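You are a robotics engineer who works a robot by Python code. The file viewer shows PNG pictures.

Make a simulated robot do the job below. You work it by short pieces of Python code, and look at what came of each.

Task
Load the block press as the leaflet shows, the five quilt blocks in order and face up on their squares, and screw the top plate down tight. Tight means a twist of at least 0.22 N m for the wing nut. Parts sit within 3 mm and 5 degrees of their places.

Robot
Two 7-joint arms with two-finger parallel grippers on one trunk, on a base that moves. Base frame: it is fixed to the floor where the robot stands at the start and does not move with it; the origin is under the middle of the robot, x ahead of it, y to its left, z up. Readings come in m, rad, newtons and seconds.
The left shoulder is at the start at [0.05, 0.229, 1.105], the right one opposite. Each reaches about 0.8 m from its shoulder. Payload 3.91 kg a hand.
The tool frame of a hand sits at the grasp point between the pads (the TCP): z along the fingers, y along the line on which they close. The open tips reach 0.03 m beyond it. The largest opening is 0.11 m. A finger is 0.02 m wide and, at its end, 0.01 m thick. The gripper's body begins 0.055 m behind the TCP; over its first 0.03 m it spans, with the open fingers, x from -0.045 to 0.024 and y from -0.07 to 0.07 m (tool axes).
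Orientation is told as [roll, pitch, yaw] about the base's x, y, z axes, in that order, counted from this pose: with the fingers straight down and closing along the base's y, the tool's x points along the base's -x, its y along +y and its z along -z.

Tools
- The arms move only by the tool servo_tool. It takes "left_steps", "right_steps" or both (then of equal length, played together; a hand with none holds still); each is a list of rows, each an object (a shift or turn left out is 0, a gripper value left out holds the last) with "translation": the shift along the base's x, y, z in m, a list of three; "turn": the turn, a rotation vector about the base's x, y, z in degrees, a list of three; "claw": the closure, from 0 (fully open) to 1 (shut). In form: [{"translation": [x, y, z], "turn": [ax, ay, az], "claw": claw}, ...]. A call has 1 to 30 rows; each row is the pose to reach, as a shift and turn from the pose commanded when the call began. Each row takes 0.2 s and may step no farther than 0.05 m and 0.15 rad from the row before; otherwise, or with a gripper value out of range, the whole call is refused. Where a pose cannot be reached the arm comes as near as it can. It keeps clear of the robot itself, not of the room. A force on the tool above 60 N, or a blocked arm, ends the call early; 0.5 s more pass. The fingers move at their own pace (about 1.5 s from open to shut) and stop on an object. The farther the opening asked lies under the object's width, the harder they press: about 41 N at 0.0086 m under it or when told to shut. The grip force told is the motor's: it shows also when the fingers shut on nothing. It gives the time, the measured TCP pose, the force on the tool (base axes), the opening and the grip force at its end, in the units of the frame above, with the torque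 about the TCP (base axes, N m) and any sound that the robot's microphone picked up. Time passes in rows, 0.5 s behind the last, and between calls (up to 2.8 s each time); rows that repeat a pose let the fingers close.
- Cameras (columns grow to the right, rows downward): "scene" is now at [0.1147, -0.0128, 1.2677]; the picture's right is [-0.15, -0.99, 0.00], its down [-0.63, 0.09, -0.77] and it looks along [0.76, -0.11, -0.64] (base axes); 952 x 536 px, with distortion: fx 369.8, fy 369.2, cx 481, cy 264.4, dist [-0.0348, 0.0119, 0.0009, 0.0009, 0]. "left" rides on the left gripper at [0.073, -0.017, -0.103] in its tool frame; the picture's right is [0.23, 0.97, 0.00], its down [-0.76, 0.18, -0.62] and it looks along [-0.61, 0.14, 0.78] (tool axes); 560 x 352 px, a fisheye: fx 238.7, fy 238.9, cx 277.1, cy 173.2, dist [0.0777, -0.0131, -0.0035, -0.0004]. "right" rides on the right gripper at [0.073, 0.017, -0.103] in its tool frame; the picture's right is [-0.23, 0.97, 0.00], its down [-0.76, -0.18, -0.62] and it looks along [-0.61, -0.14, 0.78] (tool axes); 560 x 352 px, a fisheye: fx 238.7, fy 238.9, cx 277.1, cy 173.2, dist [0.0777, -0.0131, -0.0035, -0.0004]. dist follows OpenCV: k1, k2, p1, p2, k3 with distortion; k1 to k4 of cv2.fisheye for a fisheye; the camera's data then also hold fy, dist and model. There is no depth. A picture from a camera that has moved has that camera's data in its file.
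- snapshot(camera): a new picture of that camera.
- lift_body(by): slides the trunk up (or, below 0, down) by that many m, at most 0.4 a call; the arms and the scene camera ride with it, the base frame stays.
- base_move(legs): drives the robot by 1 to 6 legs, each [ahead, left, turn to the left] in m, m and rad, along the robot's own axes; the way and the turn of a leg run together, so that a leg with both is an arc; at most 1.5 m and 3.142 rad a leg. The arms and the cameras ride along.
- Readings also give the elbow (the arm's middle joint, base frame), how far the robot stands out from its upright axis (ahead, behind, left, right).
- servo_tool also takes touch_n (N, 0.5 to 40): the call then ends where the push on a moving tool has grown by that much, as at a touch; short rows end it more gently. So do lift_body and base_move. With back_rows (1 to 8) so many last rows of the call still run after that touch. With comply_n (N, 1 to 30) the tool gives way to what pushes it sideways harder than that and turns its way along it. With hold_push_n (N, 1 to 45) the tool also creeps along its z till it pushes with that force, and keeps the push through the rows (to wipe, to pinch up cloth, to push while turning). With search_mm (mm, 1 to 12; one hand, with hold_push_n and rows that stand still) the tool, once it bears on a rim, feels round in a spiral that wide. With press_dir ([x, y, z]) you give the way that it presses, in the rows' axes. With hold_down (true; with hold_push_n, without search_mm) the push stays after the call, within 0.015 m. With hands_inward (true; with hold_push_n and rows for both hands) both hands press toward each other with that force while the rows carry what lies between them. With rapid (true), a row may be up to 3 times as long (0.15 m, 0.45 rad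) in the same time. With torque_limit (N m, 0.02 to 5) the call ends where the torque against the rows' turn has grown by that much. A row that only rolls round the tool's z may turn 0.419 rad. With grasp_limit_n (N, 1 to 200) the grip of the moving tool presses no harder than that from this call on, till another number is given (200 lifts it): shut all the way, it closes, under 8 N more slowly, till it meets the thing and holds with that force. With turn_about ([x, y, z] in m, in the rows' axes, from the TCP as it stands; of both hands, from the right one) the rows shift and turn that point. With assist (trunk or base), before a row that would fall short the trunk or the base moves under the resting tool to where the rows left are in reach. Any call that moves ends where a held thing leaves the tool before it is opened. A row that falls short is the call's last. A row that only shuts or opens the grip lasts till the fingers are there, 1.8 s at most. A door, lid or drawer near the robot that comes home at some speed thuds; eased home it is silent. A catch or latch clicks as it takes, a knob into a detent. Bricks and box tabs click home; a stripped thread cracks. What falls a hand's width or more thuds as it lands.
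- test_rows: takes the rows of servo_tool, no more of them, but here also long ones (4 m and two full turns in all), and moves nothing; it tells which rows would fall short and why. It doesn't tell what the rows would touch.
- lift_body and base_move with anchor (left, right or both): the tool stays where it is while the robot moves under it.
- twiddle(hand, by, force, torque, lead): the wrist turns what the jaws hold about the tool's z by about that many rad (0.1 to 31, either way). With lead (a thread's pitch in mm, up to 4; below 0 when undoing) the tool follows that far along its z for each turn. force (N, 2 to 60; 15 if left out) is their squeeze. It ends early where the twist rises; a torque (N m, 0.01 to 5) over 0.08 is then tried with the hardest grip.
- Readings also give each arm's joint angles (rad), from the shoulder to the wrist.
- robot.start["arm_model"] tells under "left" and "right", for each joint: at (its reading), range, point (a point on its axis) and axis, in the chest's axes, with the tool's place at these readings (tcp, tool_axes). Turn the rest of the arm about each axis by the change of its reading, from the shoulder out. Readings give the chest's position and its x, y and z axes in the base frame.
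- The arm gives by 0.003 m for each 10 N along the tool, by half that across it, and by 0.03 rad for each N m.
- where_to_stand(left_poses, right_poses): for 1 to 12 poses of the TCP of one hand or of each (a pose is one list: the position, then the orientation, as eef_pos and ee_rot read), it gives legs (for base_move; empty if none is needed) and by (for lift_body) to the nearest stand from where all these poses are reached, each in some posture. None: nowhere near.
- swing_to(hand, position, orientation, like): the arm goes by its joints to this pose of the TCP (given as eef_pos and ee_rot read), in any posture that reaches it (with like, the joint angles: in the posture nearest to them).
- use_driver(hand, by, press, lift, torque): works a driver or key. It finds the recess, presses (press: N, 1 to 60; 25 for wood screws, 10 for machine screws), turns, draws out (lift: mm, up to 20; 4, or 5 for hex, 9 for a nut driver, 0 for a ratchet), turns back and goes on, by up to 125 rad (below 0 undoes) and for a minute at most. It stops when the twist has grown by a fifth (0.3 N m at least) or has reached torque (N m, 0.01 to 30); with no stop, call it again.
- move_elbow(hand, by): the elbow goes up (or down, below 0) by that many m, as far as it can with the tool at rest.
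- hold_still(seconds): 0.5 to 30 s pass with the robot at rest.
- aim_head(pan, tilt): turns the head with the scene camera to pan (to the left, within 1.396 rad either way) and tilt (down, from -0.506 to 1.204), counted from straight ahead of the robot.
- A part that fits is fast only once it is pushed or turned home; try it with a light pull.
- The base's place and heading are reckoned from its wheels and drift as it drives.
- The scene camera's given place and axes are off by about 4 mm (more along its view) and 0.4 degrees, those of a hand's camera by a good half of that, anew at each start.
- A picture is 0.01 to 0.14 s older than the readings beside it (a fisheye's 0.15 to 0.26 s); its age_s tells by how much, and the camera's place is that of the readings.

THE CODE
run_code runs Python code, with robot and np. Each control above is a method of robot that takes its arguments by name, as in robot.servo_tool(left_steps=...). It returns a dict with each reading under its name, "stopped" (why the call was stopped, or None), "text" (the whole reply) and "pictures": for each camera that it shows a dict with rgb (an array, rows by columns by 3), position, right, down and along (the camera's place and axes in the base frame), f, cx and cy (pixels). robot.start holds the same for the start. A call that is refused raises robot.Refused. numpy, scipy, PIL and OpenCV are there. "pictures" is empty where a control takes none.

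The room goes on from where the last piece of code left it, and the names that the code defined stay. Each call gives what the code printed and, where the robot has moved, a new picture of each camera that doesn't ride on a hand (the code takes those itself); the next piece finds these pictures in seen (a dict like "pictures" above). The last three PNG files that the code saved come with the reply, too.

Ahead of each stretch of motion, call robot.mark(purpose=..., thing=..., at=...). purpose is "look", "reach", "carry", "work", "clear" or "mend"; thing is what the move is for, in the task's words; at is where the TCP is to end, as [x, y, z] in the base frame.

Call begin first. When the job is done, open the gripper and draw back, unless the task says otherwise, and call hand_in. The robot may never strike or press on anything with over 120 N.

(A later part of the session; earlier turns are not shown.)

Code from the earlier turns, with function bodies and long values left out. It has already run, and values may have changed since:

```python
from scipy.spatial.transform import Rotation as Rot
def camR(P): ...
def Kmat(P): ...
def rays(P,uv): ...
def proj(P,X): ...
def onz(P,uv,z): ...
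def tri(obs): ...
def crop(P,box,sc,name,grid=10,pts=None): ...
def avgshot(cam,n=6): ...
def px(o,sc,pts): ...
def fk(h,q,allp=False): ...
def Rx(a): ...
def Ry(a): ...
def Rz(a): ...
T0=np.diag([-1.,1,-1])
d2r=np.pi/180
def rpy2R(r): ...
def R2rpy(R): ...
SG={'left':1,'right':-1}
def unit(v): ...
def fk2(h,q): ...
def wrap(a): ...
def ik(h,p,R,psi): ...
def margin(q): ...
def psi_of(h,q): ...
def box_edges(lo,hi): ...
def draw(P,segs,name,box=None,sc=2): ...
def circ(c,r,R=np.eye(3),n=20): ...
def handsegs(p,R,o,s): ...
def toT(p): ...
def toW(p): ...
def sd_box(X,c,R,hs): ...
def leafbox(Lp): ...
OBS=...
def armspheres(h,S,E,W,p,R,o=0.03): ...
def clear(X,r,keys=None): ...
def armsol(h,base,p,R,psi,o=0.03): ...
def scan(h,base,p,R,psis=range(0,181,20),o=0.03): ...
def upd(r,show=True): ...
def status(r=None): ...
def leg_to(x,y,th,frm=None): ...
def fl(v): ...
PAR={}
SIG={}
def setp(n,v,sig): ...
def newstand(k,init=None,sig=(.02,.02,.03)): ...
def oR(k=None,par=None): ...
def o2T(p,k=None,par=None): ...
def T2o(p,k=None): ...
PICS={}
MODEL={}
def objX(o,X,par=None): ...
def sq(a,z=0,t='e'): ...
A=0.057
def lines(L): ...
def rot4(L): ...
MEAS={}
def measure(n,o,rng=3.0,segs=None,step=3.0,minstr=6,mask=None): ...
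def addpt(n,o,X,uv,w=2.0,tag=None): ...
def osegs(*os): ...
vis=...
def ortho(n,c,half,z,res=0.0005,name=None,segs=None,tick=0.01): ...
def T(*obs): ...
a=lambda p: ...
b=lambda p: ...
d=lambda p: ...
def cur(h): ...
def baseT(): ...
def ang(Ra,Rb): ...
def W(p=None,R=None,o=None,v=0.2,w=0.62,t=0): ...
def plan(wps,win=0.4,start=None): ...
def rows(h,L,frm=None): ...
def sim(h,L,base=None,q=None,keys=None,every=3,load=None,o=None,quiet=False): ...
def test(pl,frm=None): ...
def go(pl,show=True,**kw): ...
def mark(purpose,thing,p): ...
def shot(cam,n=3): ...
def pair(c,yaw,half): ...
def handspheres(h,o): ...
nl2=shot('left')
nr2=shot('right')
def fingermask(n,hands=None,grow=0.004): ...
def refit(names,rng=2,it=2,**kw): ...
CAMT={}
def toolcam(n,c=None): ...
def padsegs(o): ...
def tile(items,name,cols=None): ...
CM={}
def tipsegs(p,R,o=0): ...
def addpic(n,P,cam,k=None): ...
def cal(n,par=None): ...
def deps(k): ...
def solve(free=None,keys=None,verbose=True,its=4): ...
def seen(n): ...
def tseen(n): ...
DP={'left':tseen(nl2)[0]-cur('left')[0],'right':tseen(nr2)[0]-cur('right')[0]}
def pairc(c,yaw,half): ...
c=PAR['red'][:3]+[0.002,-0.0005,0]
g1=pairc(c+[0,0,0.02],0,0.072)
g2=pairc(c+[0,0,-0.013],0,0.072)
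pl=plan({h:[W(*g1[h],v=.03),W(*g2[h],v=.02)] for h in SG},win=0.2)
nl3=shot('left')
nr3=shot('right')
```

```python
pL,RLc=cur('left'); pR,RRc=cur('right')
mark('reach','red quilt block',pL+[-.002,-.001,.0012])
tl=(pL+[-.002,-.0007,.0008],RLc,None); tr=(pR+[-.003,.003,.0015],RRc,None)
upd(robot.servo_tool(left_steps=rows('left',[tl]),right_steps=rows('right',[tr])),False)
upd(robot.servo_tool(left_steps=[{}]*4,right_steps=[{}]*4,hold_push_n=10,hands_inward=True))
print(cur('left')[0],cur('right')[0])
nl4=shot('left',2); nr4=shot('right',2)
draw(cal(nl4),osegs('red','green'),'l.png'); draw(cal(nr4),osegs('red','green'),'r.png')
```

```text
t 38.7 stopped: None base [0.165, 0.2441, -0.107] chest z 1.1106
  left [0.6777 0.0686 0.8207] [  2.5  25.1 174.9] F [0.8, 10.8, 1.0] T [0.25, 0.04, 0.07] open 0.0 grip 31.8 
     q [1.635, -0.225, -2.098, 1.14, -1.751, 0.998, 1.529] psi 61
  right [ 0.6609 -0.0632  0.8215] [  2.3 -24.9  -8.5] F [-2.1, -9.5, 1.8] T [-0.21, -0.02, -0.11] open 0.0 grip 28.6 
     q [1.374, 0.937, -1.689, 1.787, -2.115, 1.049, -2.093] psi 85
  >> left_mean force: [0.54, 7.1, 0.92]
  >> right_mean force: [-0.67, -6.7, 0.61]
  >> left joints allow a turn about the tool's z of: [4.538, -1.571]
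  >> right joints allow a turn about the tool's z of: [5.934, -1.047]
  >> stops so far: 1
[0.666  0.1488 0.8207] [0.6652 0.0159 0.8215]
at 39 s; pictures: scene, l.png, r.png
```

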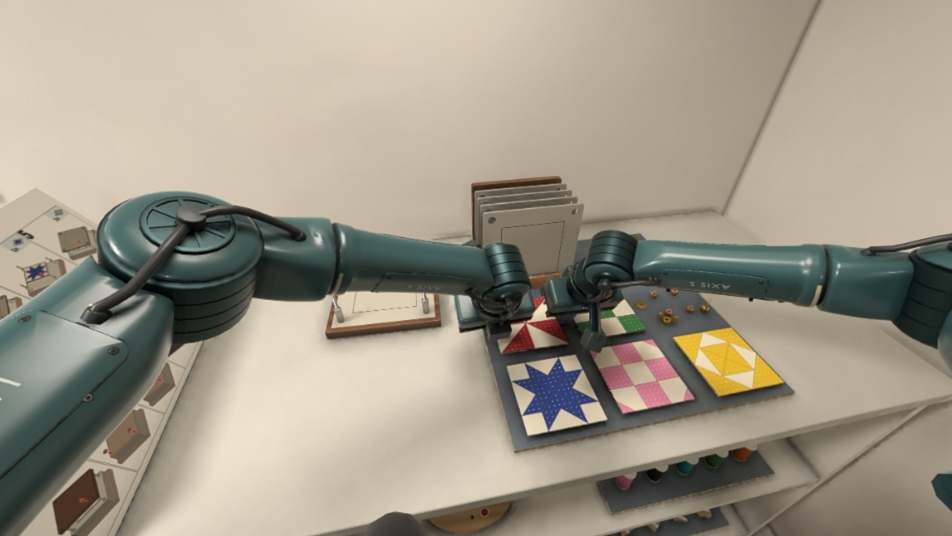

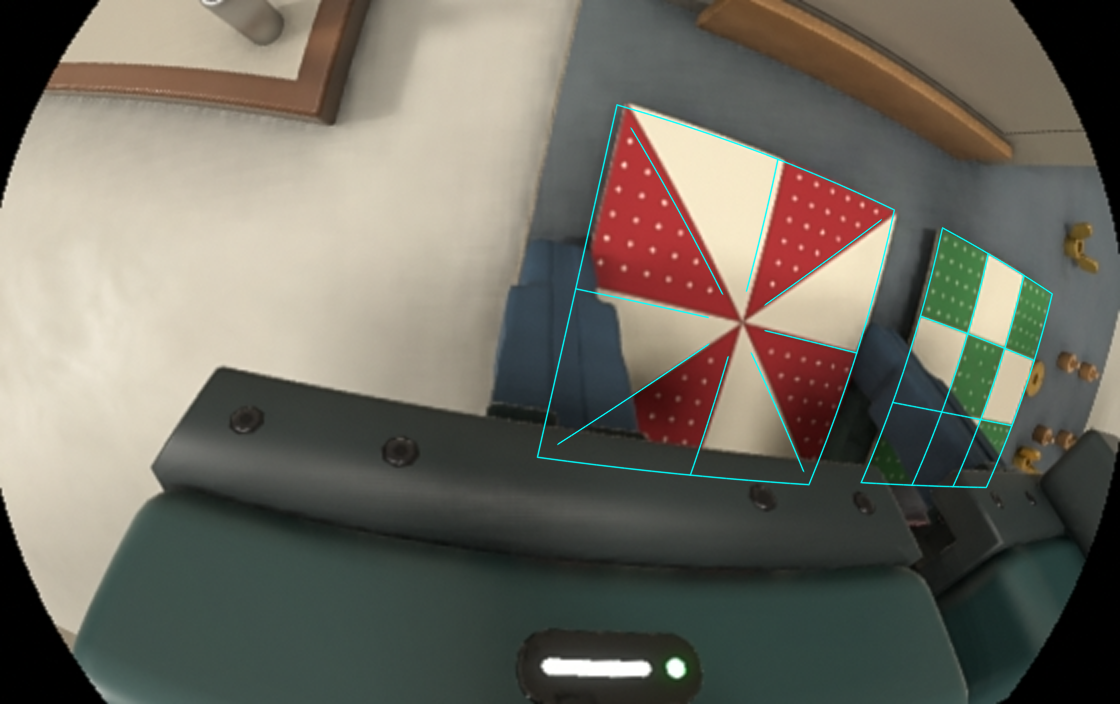

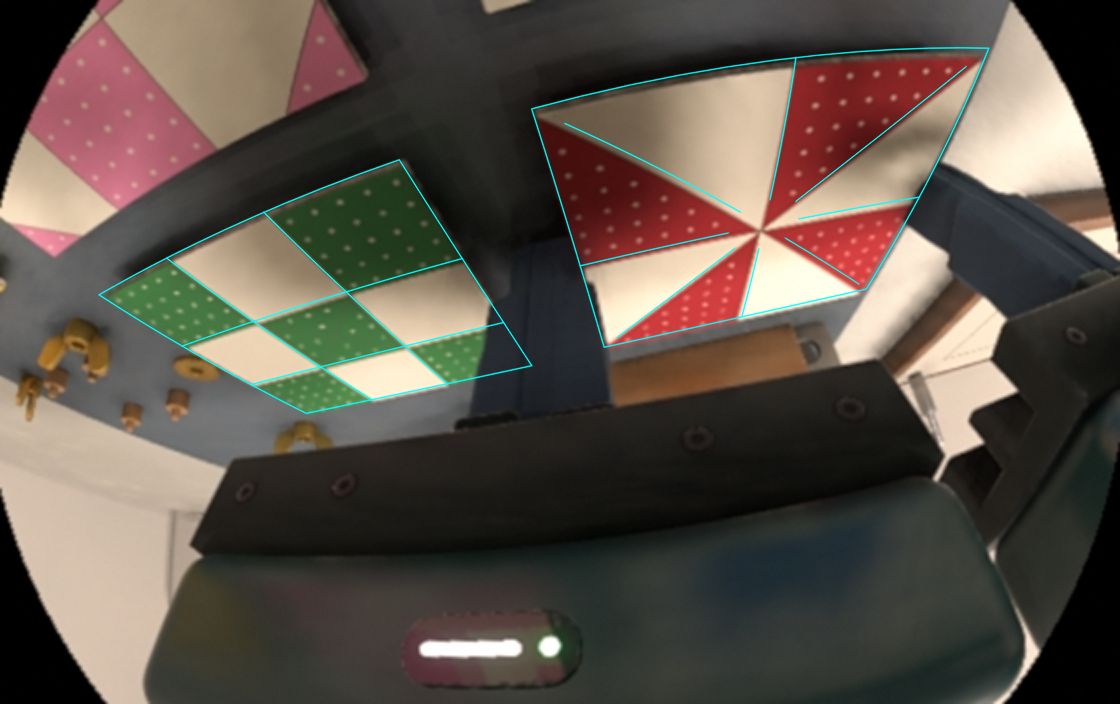

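```python
def carry2(wps,mid,force=10,win=0.4,tail=0,**kw):
    """wps: list of (shift in T, yaw, speed) relative to now; mid: block centre in T"""
    I=np.eye(3); pl=plan({'right':[W(d,Rz(y) if np.isscalar(y) else y,v=v) for d,y,v in wps]},win=win,start={'right':(np.zeros(3),I)})['right']
    rw=rows('right',pl+[pl[-1]]*tail,(np.zeros(3),I)); assert len(rw)<=30
    ta=fl(oR().T@(np.array(mid)-cur('right')[0]))
    return upd(robot.servo_tool(left_steps=rw,right_steps=rw,hold_push_n=force,hands_inward=True,turn_about=ta,**kw))
mid=PAR['red'][:3].copy()
mark('carry','red quilt block',[0.80,0.39,0.83])
carry2([([0,0,.03],0,.06)],mid,tail=1)
nl4=shot('left',2); nr4=shot('right',2)
PAR['red'][2]+=.03
draw(cal(nl4),osegs('red','green'),'l.png'); draw(cal(nr4),osegs('red','green'),'r.png')
PAR['red'][2]-=.03
```

```text
t 40.4 stopped: None base [0.165, 0.2441, -0.107] chest z 1.1106
  left [0.6761 0.0689 0.8514] [  2.5  25.1 174.9] F [1.7, 11.1, 0.6] T [0.23, -0.06, 0.08] open 0.0 grip 32.1 
     q [1.693, -0.204, -2.059, 1.178, -1.719, 1.038, 1.515] psi 61
  right [ 0.6608 -0.0624  0.8518] [  2.4 -24.9  -8.7] F [-0.5, -9.8, 0.3] T [-0.23, 0.02, -0.09] open 0.0 grip 27.8 
     q [1.422, 0.956, -1.66, 1.822, -2.061, 1.107, -2.114] psi 86
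  >> left joints allow a turn about the tool's z of: [4.363, -1.571]
  >> right joints allow a turn about the tool's z of: [5.934, -0.873]
  >> stops so far: 1
at 40 s; pictures: scene, l.png, r.png
```

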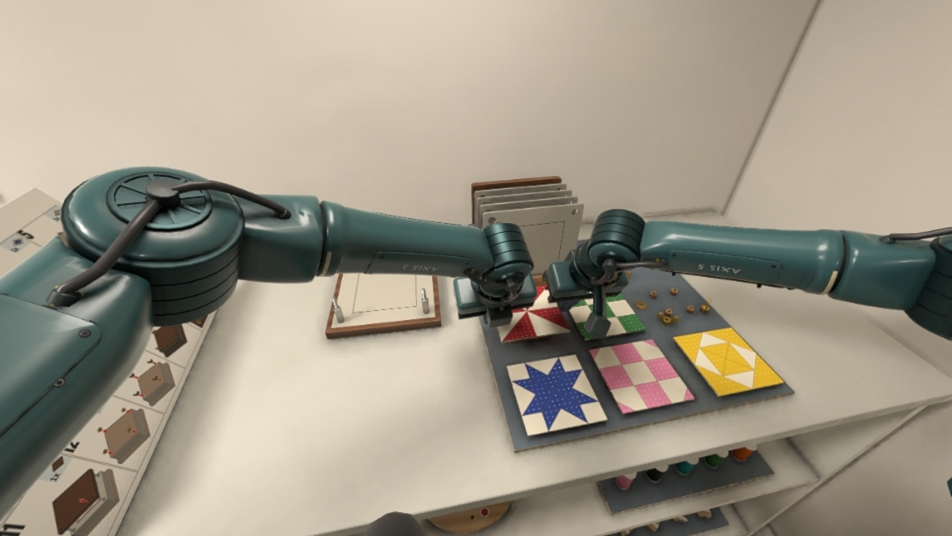

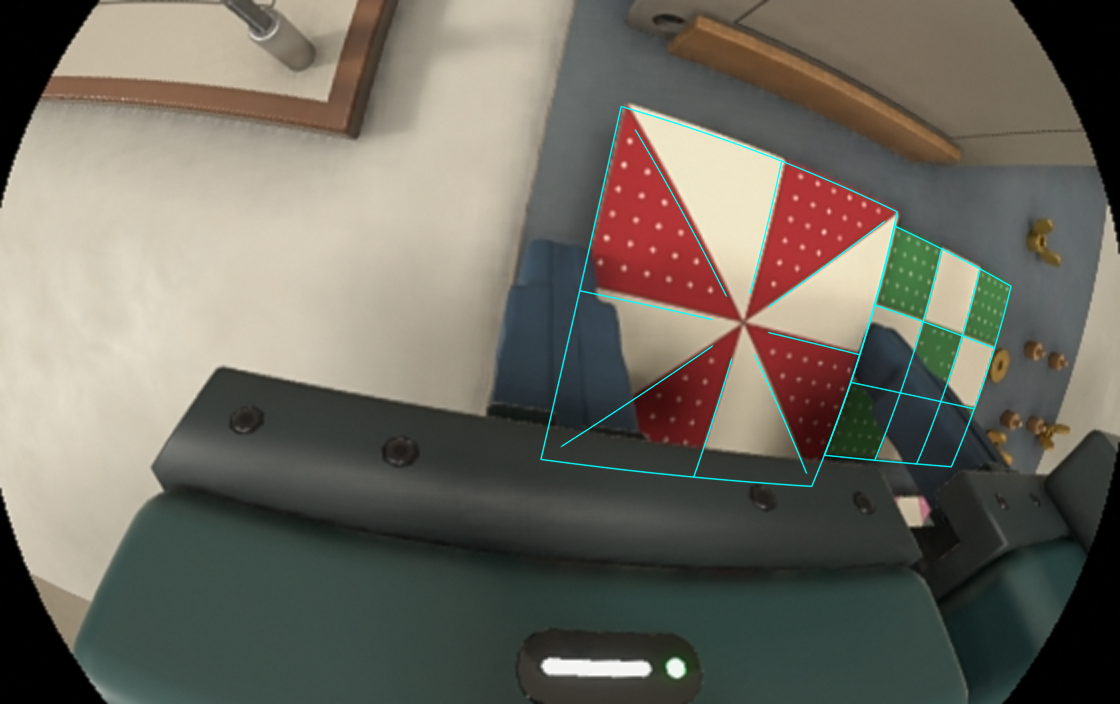

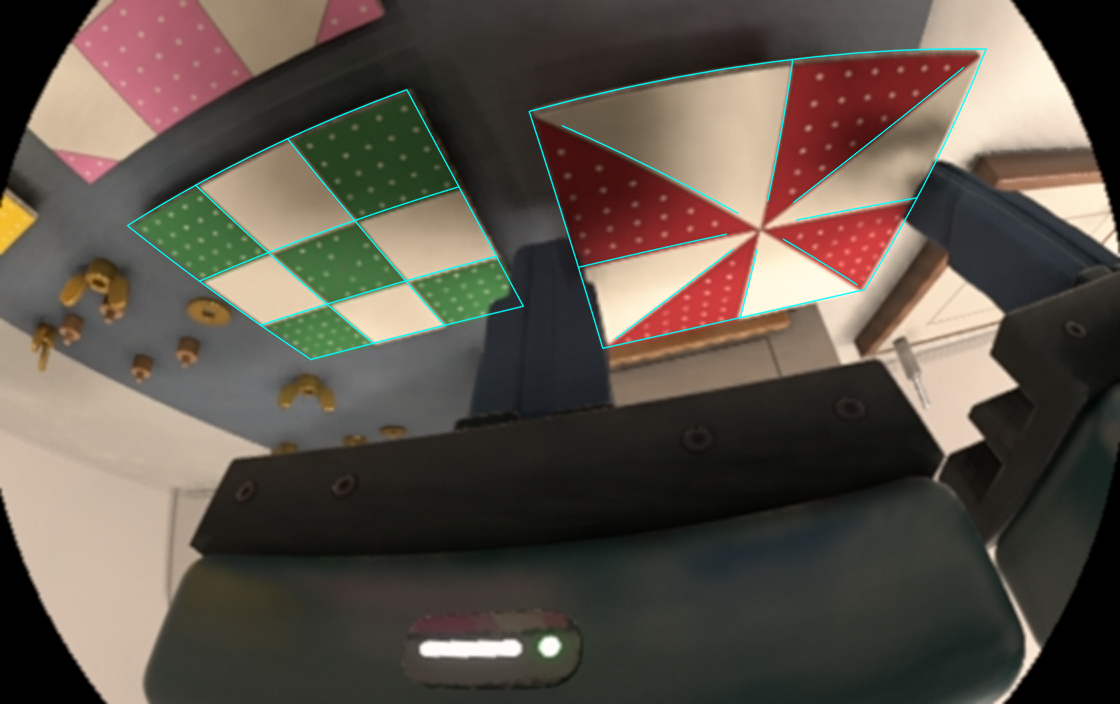

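```python
mid=PAR['red'][:3]+[0,0,.03]; PP=PAR['press']; yaw=PP[3]
tgt=np.array([PP[0],PP[1],PP[2]+0.022]); zc=0.885
wps=[(np.array([mid[0],mid[1]+.04,zc])-mid,0,.14),(np.array([0.70,0.25,zc])-mid,yaw*.6,.16),(np.array([tgt[0],tgt[1],zc])-mid,yaw,.14),(np.array([tgt[0],tgt[1],zc-.02])-mid,yaw,.08),(tgt-mid,yaw,.07)]
carry2(wps,mid,tail=2)
nl5=shot('left',3); nr5=shot('right',3)
for n in (nl5,nr5): fingermask(n)
setp('held',[*tgt,yaw,1.002,0,0],[.01,.01,.01,.05,.0005,.05,.05]); MODEL['held']=MODEL['red']
draw(cal(nl5),osegs('held','press'),'l.png'); draw(cal(nr5),osegs('held','press'),'r.png')
```

```text
t 44.9 stopped: None base [0.165, 0.2441, -0.107] chest z 1.1106
  left [0.8447 0.2773 0.842 ] [  3.6  24.8 172. ] F [0.8, 9.6, 0.3] T [-0.46, 0.02, -0.4] open 0.0 grip 32.1 
     q [1.581, 0.239, -1.981, 0.956, -1.581, 0.871, 0.761] psi 69
  right [0.83   0.1733 0.8421] [  4.  -24.8 -10.6] F [-1.7, -9.5, 0.3] T [0.43, -0.06, 0.4] open 0.0 grip 28.0 
     q [1.401, -0.063, -1.592, 0.667, -1.962, 1.093, -2.253] psi 93
  >> left_mean force: [0.65, 10.11, 0.28]
  >> right_mean force: [-0.69, -10.07, -0.2]
  >> left joints allow a turn about the tool's z of: [1.396, -2.094]
  >> right joints allow a turn about the tool's z of: [1.047, -0.698]
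  >> stops so far: 1
at 45 s; pictures: scene, l.png, r.png
```

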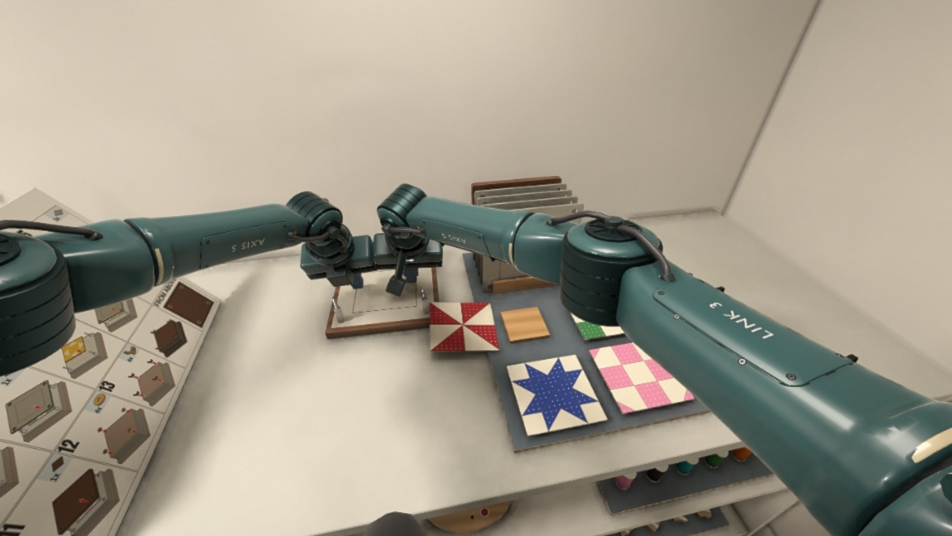

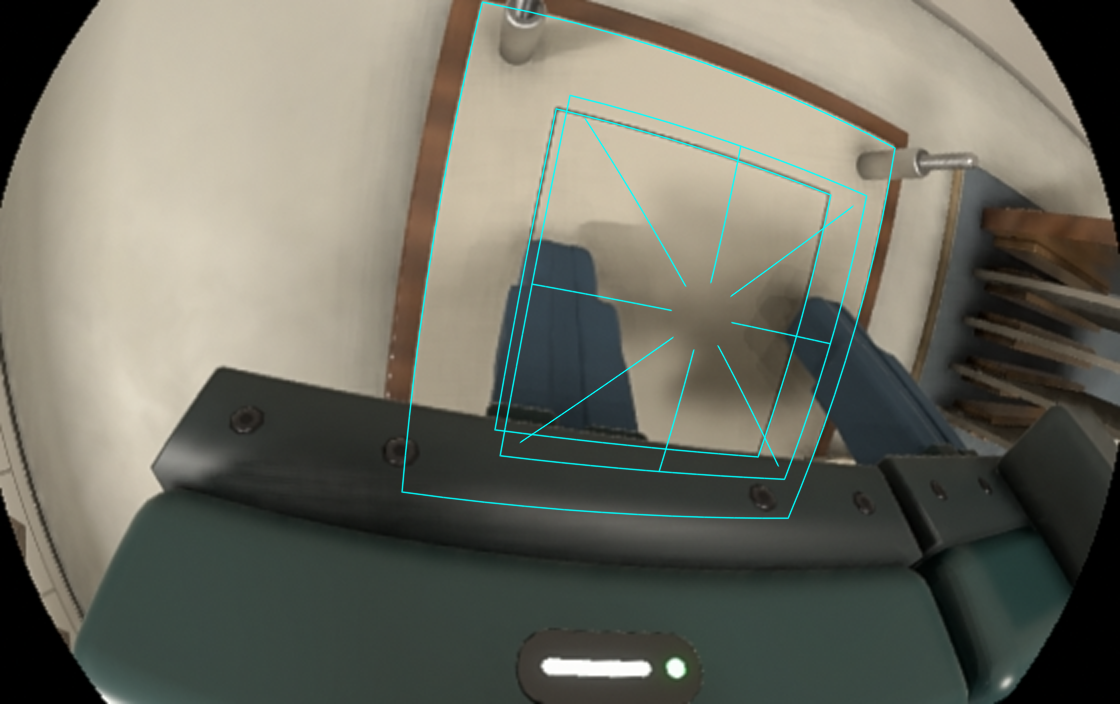

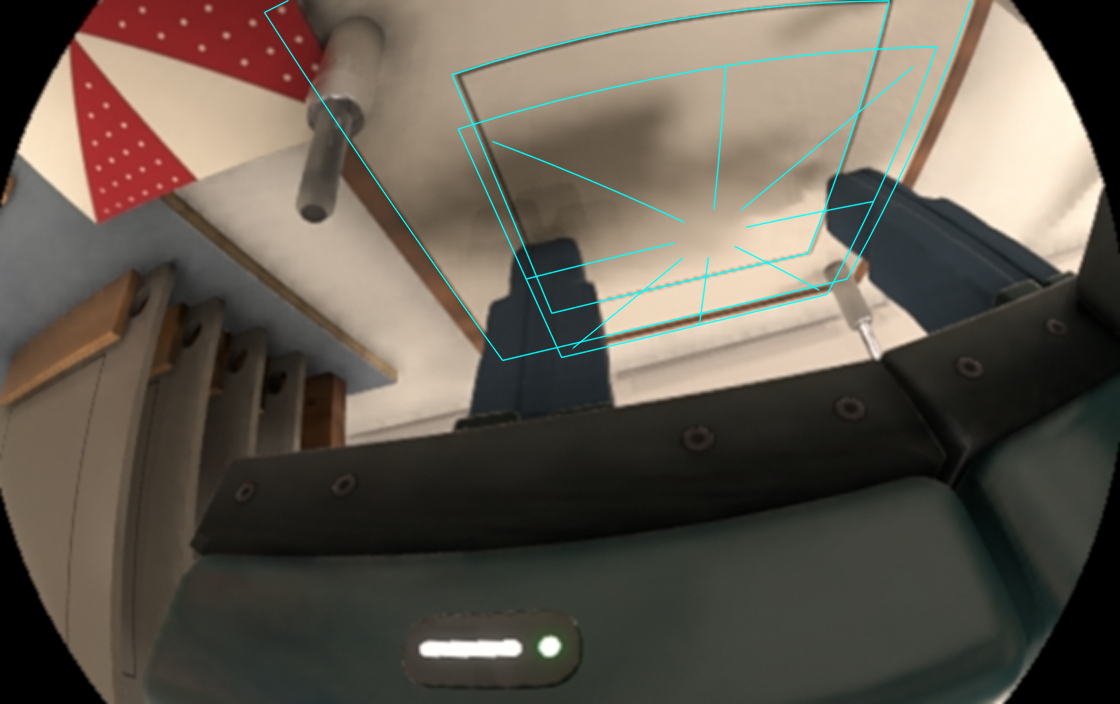

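```python
ns=shot('scene',4)
crop(PICS[ns],(400,270,580,380),8,'a.png')
setp('red2',[0.68,0.19,0.797,-0.15,1.002,0,0],[.05,.05,.02,.3,.0005,.2,.2]); MODEL['red2']=MODEL['red']
addpt(ns,'red2',(A,A,0),(430,302.3)); addpt(ns,'red2',(A,-A,0),(490,303.3)); addpt(ns,'red2',(-A,-A,0),(499.5,349.5)); addpt(ns,'red2',(-A,A,0),(430.5,350.5)); addpt(nr5,'red2',(A,-A,0),(49,111)); addpt(nr5,'red2',(0,0,0),(36,16.5))
solve(['red2'])
for k in list(MEAS):
    if len(k)==3: del MEAS[k]
vis[ns]=['red2','blue']; vis[nr5]=['red2','press']; vis[nl5]=['press']
refit([ns,nr5,nl5],2,2,free=['red2','press','e_'+ns,'e_'+nr5,'e_'+nl5])
print(objX('red2',[(A,A,0),(A,-A,0),(-A,-A,0),(-A,A,0)]))
ortho(ns,(0.72,0.18),(0.13,0.2),0.797,0.0004,'b.png',osegs('red2','press'))
draw(cal(nr5),osegs('red2','press'),'r.png')
```

```text
red2 [ 0.6959  0.1898  0.7932 -0.0825  1.0018  0.0191  0.1215] +- [0.0001 0.0002 0.0002 0.0017]
{}
red2 [ 0.6936  0.1908  0.7957 -0.0758  1.0018  0.0045  0.1321] +- [0.0003 0.0003 0.0005 0.003 ]
press [ 0.8143  0.323   0.7977 -0.0411  0.9985] +- [0.0002 0.0001 0.0002 0.0014]
e_S27 [ 0.0002 -0.     -0.0004 -0.0003  0.0005 -0.0002] +- [0.0005 0.0005 0.0006 0.001 ]
e_R26 [-0.0005 -0.0004 -0.0003 -0.0031 -0.0013 -0.0021] +- [0.0002 0.0004 0.0003 0.0021]
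e_L25 [ 0.0003  0.     -0.0001 -0.0018  0.0047 -0.0008] +- [0.0006 0.0005 0.0005 0.0029]
{}
[[0.7548 0.2429 0.803 ]
 [0.7462 0.13   0.7879]
 [0.6323 0.1387 0.7885]
 [0.6409 0.2516 0.8035]]
at 45 s; pictures: a.png, b.png, r.png
```

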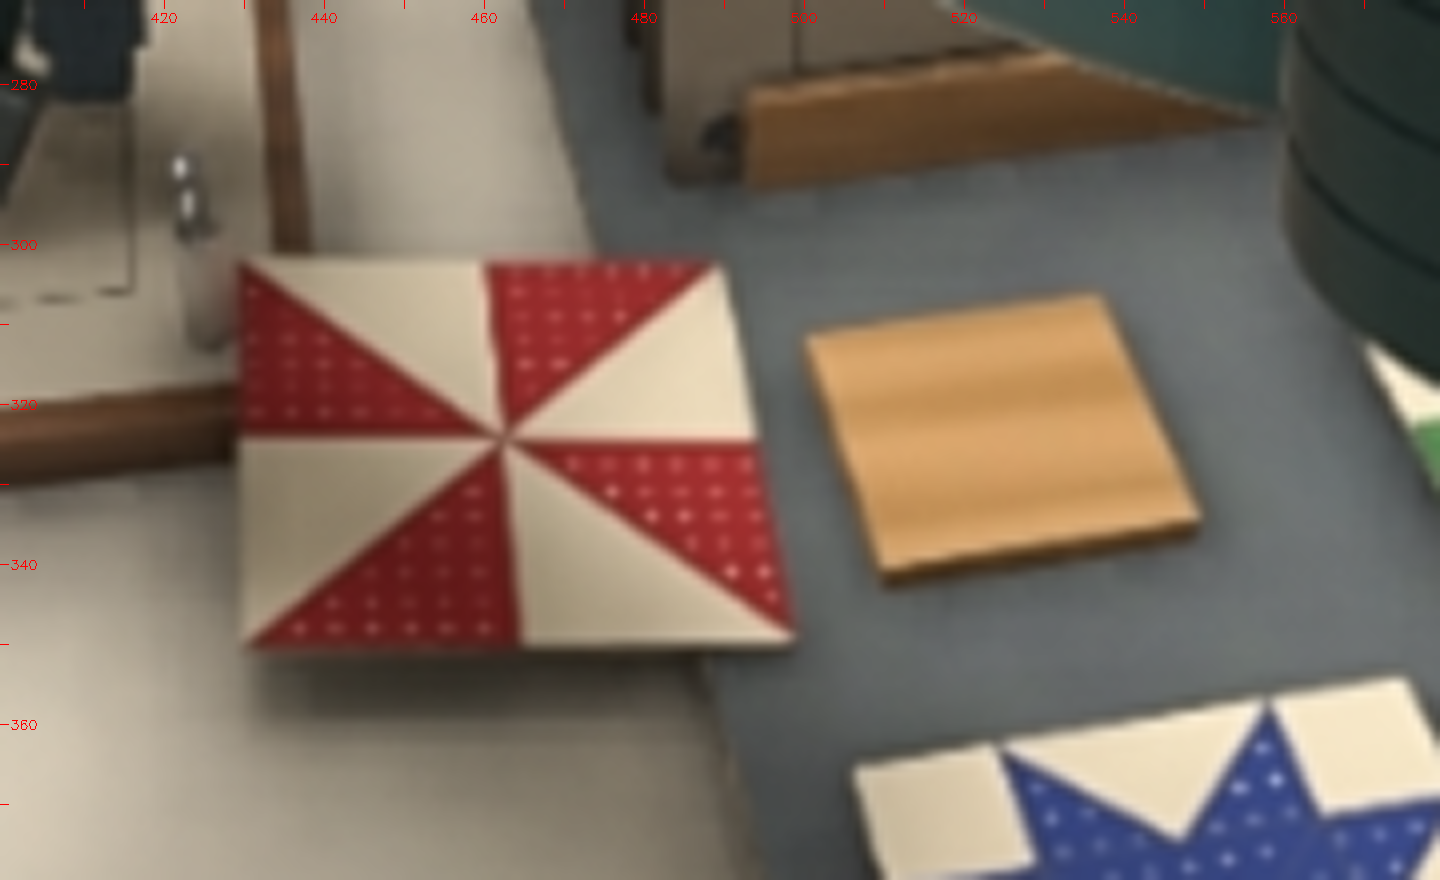

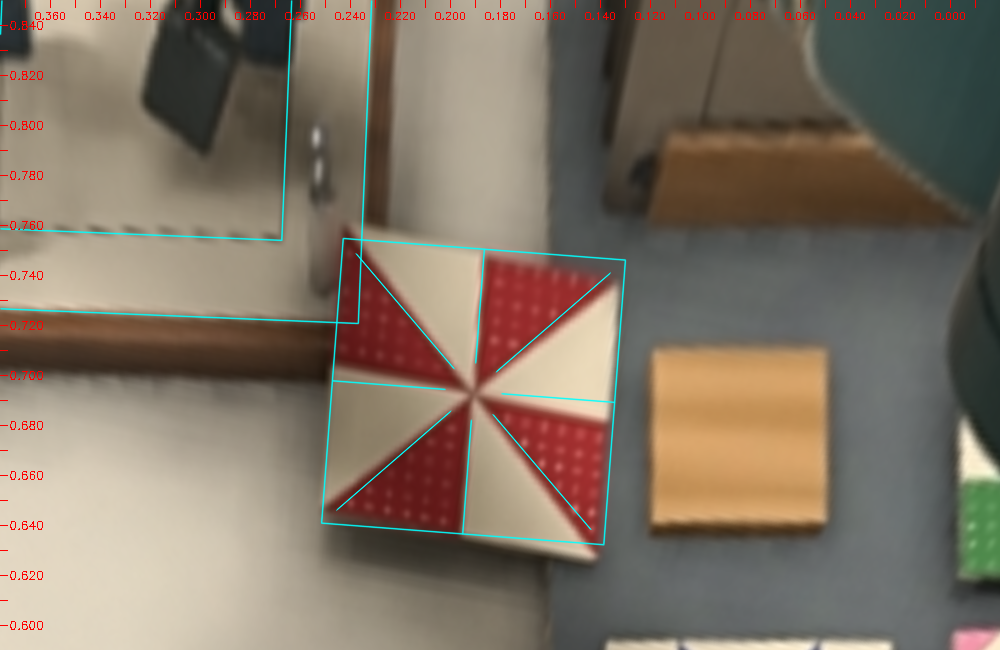

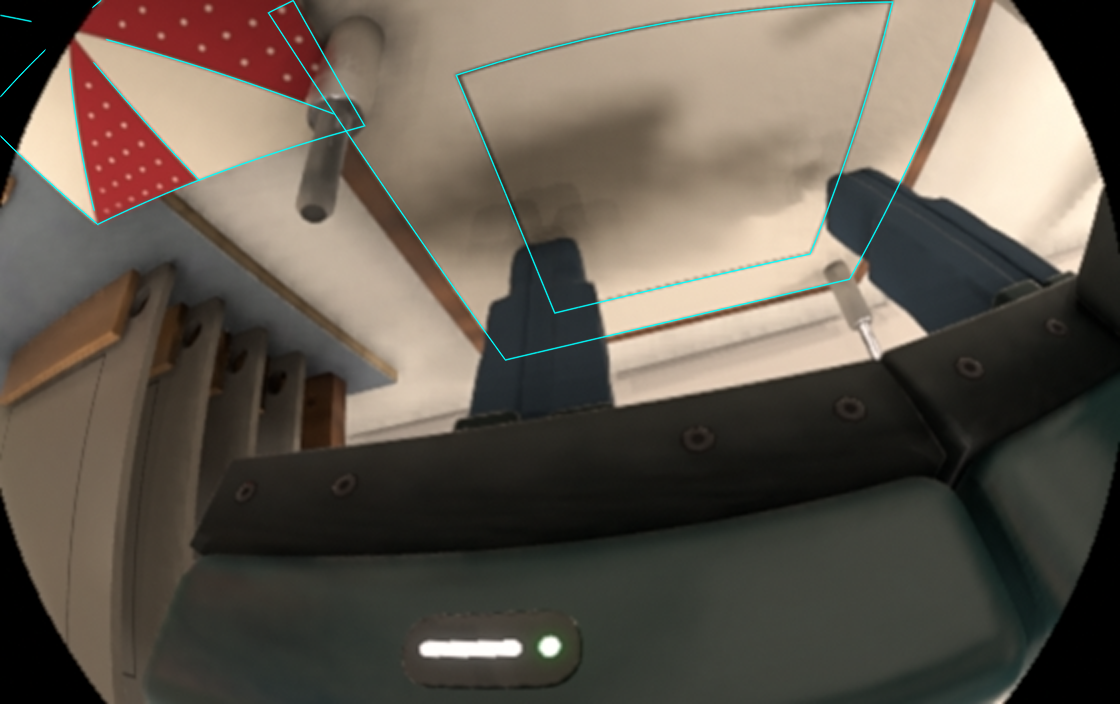

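```python
def posts(): return objX('press',[(sx*.075,sy*.075,0) for sx,sy in ((-1,-1),(-1,1),(1,1),(1,-1))])
def setpress(top=0.0):
    OBS['press']=(PAR['press'][:3]+[0,0,-.007+top/2],Rz(PAR['press'][3]),np.array([.099,.099,.007+top/2]))
    for i,p in enumerate(posts()): OBS['post%d'%i]=(p+[0,0,.027],np.eye(3),np.array([.005,.005,.027]))
setpress(); ZT=0.784; OBS['rack']=(np.array([0.837,0.049,0.876]),np.eye(3),np.array([.06,.089,.089]))
print(posts())
yb=PAR['red2'][3]; eL=objX('red2',[(-.006,A,0)])[0]; eR=objX('red2',[(-.006,-A,0)])[0]; ev=Rz(yb)@[0,1,0]; print(eL,eR)
RLm=pair([0,0,0],yb,0)['left'][1]; RRm=Rz(yb)@Rx(-1*d2r)@T0
gL=np.r_[(eL+ev*0.0135)[:2],0.7965]-0.03*RLm[:,2]; gR=np.r_[(eR-ev*(0.002+0.05))[:2],0.7875+0.0009]-0.03*RRm[:,2]
pL,RLc=cur('left'); pR,RRc=cur('right')
wl=[W(pL+[0,.015,0.002],v=.05),W(pL+[-.01,.015,.062],v=.12),W(gL+[0.02,0.02,.08],RLm,v=.15),W(gL+[0,0,.025],v=.1),W(t=.4)]
wr=[W(pR+[0,-.015,0.002]),W(pR+[-.01,-.015,.062]),W(gR+[0.005,0.06,.085],Ry(-10*d2r)@RRm,0.03),W(gR+[0,0,.025],RRm,0.08),W()]
pl=plan({'left':wl,'right':wr}); sim('left',pl['left'],quiet=True); sim('right',pl['right'],every=4); test(pl)
print([round(float(np.linalg.norm(a[0]-b[0])),3) for a,b in zip(pl['left'],pl['right'])])
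```

```text
[[0.7364 0.2512 0.7977]
 [0.7425 0.4009 0.7977]
 [0.8922 0.3947 0.7977]
 [0.886  0.2451 0.7977]]
[0.6919 0.2477 0.8033] [0.6832 0.1348 0.7882]
left 17 rows; margin 0.57 dmax 0.560 {'leaf': (0.157, 2), 'rack': (0.13, 11), 'wall': (0.137, 0), 'rwall': (0.801, 14), 'table': (0.026, 0), 'press': (0.013, 0), 'post0': (0.022, 11), 'post1': (0.035, 0), 'post2': (0.059, 1), 'post3': (0.127, 0)}
   0 [0.805 0.269 0.842] [ 1.4  -0.06 -1.59  0.67 -1.96  1.09 -2.26] psi 93 d 0.589 dq 0.00
   4 [0.795 0.254 0.892] [ 1.48  0.06 -1.56  0.87 -1.95  1.2  -2.2 ] psi 93 d 0.570 dq 0.06
   8 [0.719 0.179 0.904] [ 1.5   0.37 -1.54  1.34 -1.85  1.42 -2.08] psi 93 d 0.504 dq 0.10
   12 [0.681 0.1   0.86 ] [ 1.42  0.56 -1.54  1.41 -1.73  1.49 -2.2 ] psi 93 d 0.491 dq 0.06
   16 [0.679 0.083 0.843] [ 1.39  0.57 -1.54  1.36 -1.72  1.49 -2.26] psi 93 d 0.499 dq 0.00
right 17 rows; margin 0.34 dmax 0.589 {'leaf': (0.331, 0), 'rack': (0.035, 6), 'wall': (0.164, 1), 'rwall': (0.415, 16), 'table': (0.026, 0), 'press': (0.013, 0), 'post0': (0.031, 7), 'post1': (0.087, 0), 'post2': (0.126, 0), 'post3': (0.056, 1)}
test: every row is in reach
[0.109, 0.122, 0.132, 0.135, 0.135, 0.136, 0.137, 0.138, 0.139, 0.141, 0.146, 0.158, 0.169, 0.178, 0.18, 0.18, 0.18]
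at 45 s; pictures: scene
```

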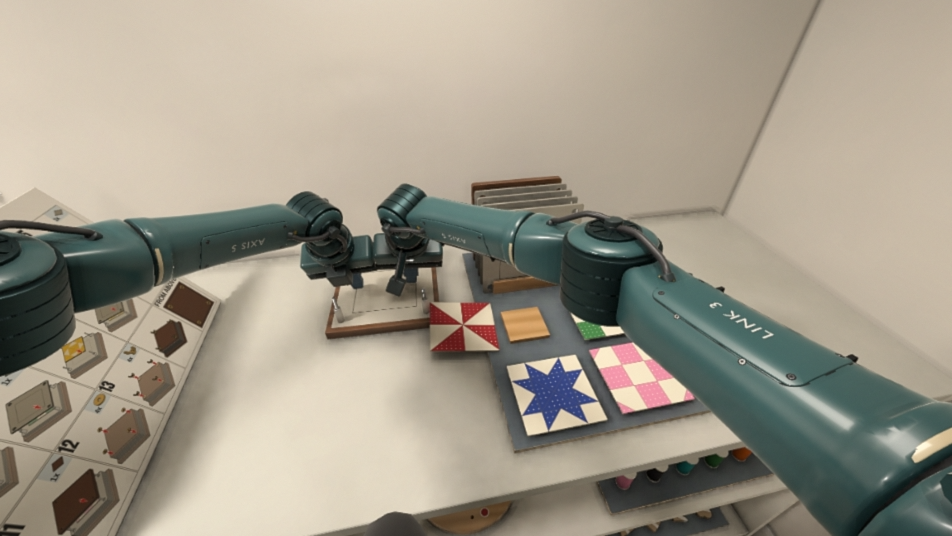

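```python
mark('mend','red quilt block',gL)
go(pl)
nl=shot('left'); nr=shot('right')
for n in (nl,nr): fingermask(n); SIG['e_'+n][:]=[.001]*3+[.002]*3
setp('riser',[0.6746,0.0834,0.7955,0,1],[.01,.01,.001,.02,.05]); MODEL['riser']=sq(0.035)
vis[nl]=['red2','press']; vis[nr]=['red2','riser','green']
refit([nl,nr],3,3,free=['red2','riser','e_'+nl,'e_'+nr])
for h,n in (('left',nl),('right',nr)): print(h,tseen(n)[0],cur(h)[0])
draw(cal(nl),osegs('red2','press','riser'),'l.png'); draw(cal(nr),osegs('red2','riser','green'),'r.png')
```

```text
t 48.3 stopped: None base [0.165, 0.2441, -0.107] chest z 1.1089
  left [0.7029 0.1738 0.8485] [  3.2  25.1 170.6] F [0.4, 0.7, -0.1] T [0.0, 0.0, 0.0] open 0.0 grip 31.7 
     q [1.723, 0.143, -2.061, 1.482, -1.836, 0.958, 1.429] psi 64
  right [0.6814 0.0079 0.8419] [ -1.6   0.1 -11.3] F [0.5, -0.2, 0.1] T [0.0, -0.01, 0.02] open 0.0797 grip 0.0 
     q [1.428, 0.564, -1.585, 1.375, -1.689, 1.48, -2.234] psi 90
  >> left_mean force: [-0.02, 0.25, -0.01]
  >> right_mean force: [0.02, -0.01, 0.25]
  >> left joints allow a turn about the tool's z of: [4.363, -2.269]
  >> right joints allow a turn about the tool's z of: [5.236, -0.698]
  >> stops so far: 1
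red2 [ 0.6937  0.1908  0.7955 -0.077   1.0015  0.0023  0.13  ] +- [0.0001 0.0001 0.0002 0.0012]
riser [0.6778 0.0832 0.7955 0.0026 0.9882] +- [0.0005 0.0003 0.001  0.0029]
e_L28 [ 0.0005 -0.0002 -0.0005 -0.0022  0.002  -0.0014] +- [0.0003 0.0003 0.0002 0.0014]
e_R29 [-0.0005 -0.0012  0.001   0.0001 -0.0035 -0.0008] +- [0.0003 0.0003 0.0002 0.001 ]
{'L28/press': (27, 0.4)}
left [0.6787 0.2568 0.8493] [0.6784 0.2563 0.8485]
right [0.676  0.0884 0.8438] [0.677  0.089  0.8419]
at 48 s; pictures: scene, l.png, r.png
```

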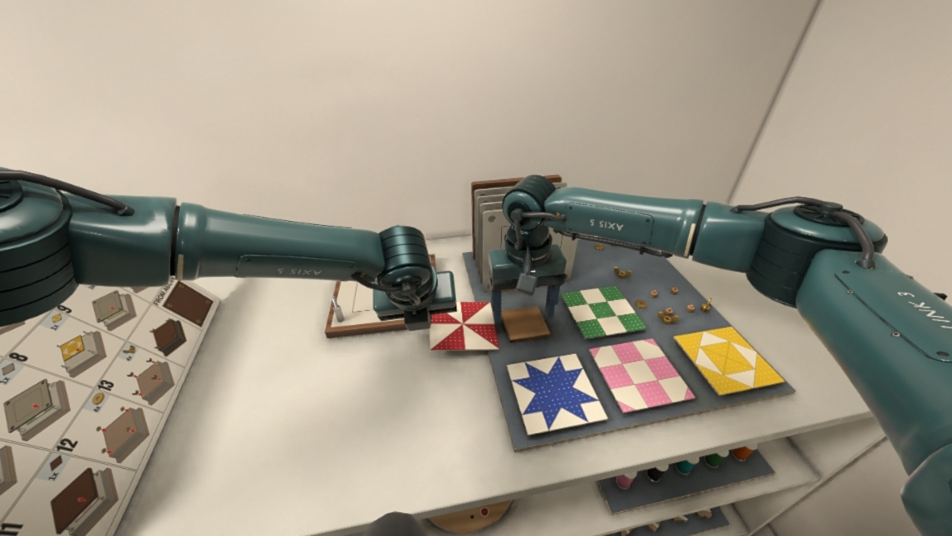

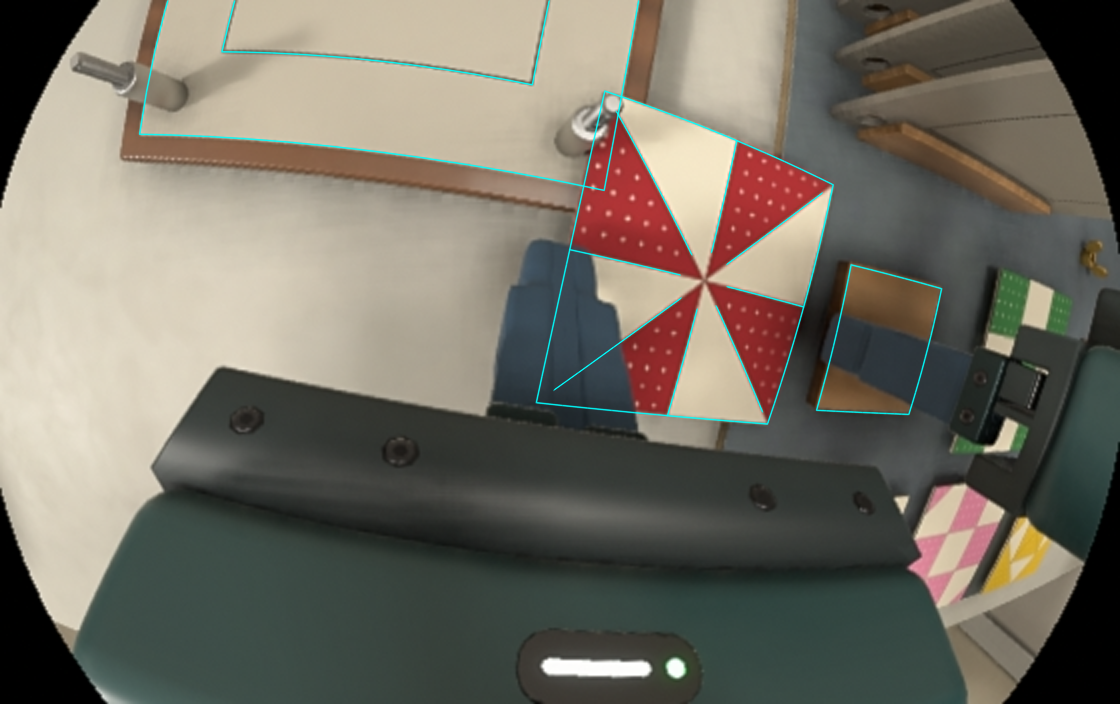

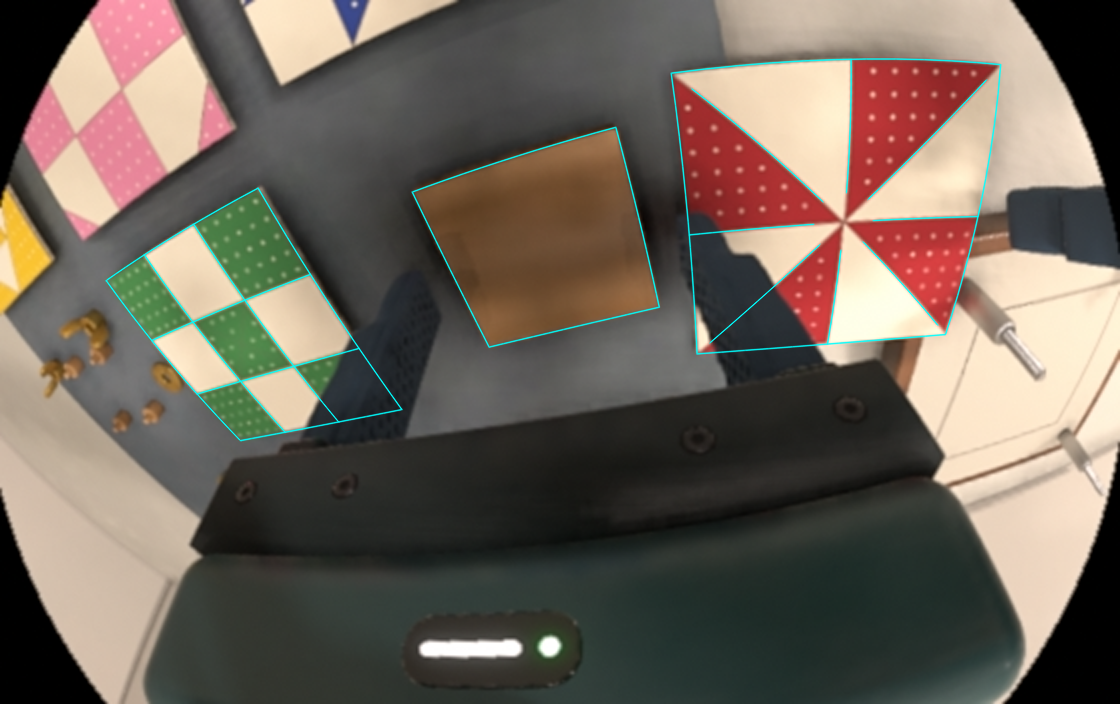

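```python
yb=PAR['red2'][3]; eL=objX('red2',[(-.006,A,0)])[0]; eR=objX('red2',[(-.006,-A,0)])[0]; ev=Rz(yb)@[0,1,0]
gL=np.r_[(eL+ev*0.0135)[:2],0.7965]-0.03*RLm[:,2]; gR=np.r_[(eR-ev*(0.003+0.05))[:2],0.7875+0.0009]-0.03*RRm[:,2]+[0,.0006,0]
print(gL,gR)
mark('mend','red quilt block',gR)
pl=plan({'left':[W(gL+[0,0,.017],RLm,v=.02),W(gL+[0,0,-.002],v=.015)],'right':[W(gR+[0,0,.017],RRm,v=.02),W(gR+[0,0,-.003],v=.015)]},win=.2)
go(pl,touch_n=3)
nl=shot('left'); nr=shot('right')
for n in (nl,nr): fingermask(n); SIG['e_'+n][:]=[.001]*3+[.002]*3
vis[nl]=['red2','press']; vis[nr]=['red2','riser','green']
refit([nl,nr],3,2,free=['e_'+nl,'e_'+nr])
for h,n in (('left',nl),('right',nr)): print(h,tseen(n)[0],cur(h)[0])
draw(cal(nl),osegs('red2'),'l.png',(230,60,480,240),5); crop(PICS[nr],(280,50,480,200),6,'r.png',grid=0)
```

```text
[0.6806 0.2635 0.8237] [0.6793 0.0831 0.8184]
t 50.9 stopped: None base [0.165, 0.2441, -0.107] chest z 1.109
  left [0.7061 0.1802 0.823 ] [  3.1  25.1 169.9] F [-0.2, -0.2, -0.7] T [-0.01, -0.01, 0.02] open 0.0 grip 30.8 
     q [1.674, 0.15, -2.086, 1.461, -1.885, 0.918, 1.431] psi 64
  right [0.6834 0.0001 0.8184] [ -0.9  -0.1 -11.2] F [-0.7, -0.4, 1.8] T [0.11, 0.02, -0.01] open 0.0797 grip 0.0 
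     q [1.386, 0.564, -1.595, 1.342, -1.71, 1.428, -2.262] psi 90
  >> left joints allow a turn about the tool's z of: [4.363, -2.269]
  >> right joints allow a turn about the tool's z of: [5.236, -0.698]
  >> stops so far: 1
e_L30 [ 0.0004 -0.0003 -0.0002 -0.0021  0.0019 -0.0018] +- [0.0003 0.0003 0.0002 0.0013]
e_R31 [-0.0007 -0.001  -0.0003 -0.0005 -0.0003 -0.0015] +- [0.0002 0.0002 0.0001 0.0007]
{}
left [0.6813 0.2639 0.8229] [0.6808 0.263  0.823 ]
right [0.6793 0.0823 0.8186] [0.6799 0.0815 0.8184]
at 51 s; pictures: scene, l.png, r.png
```

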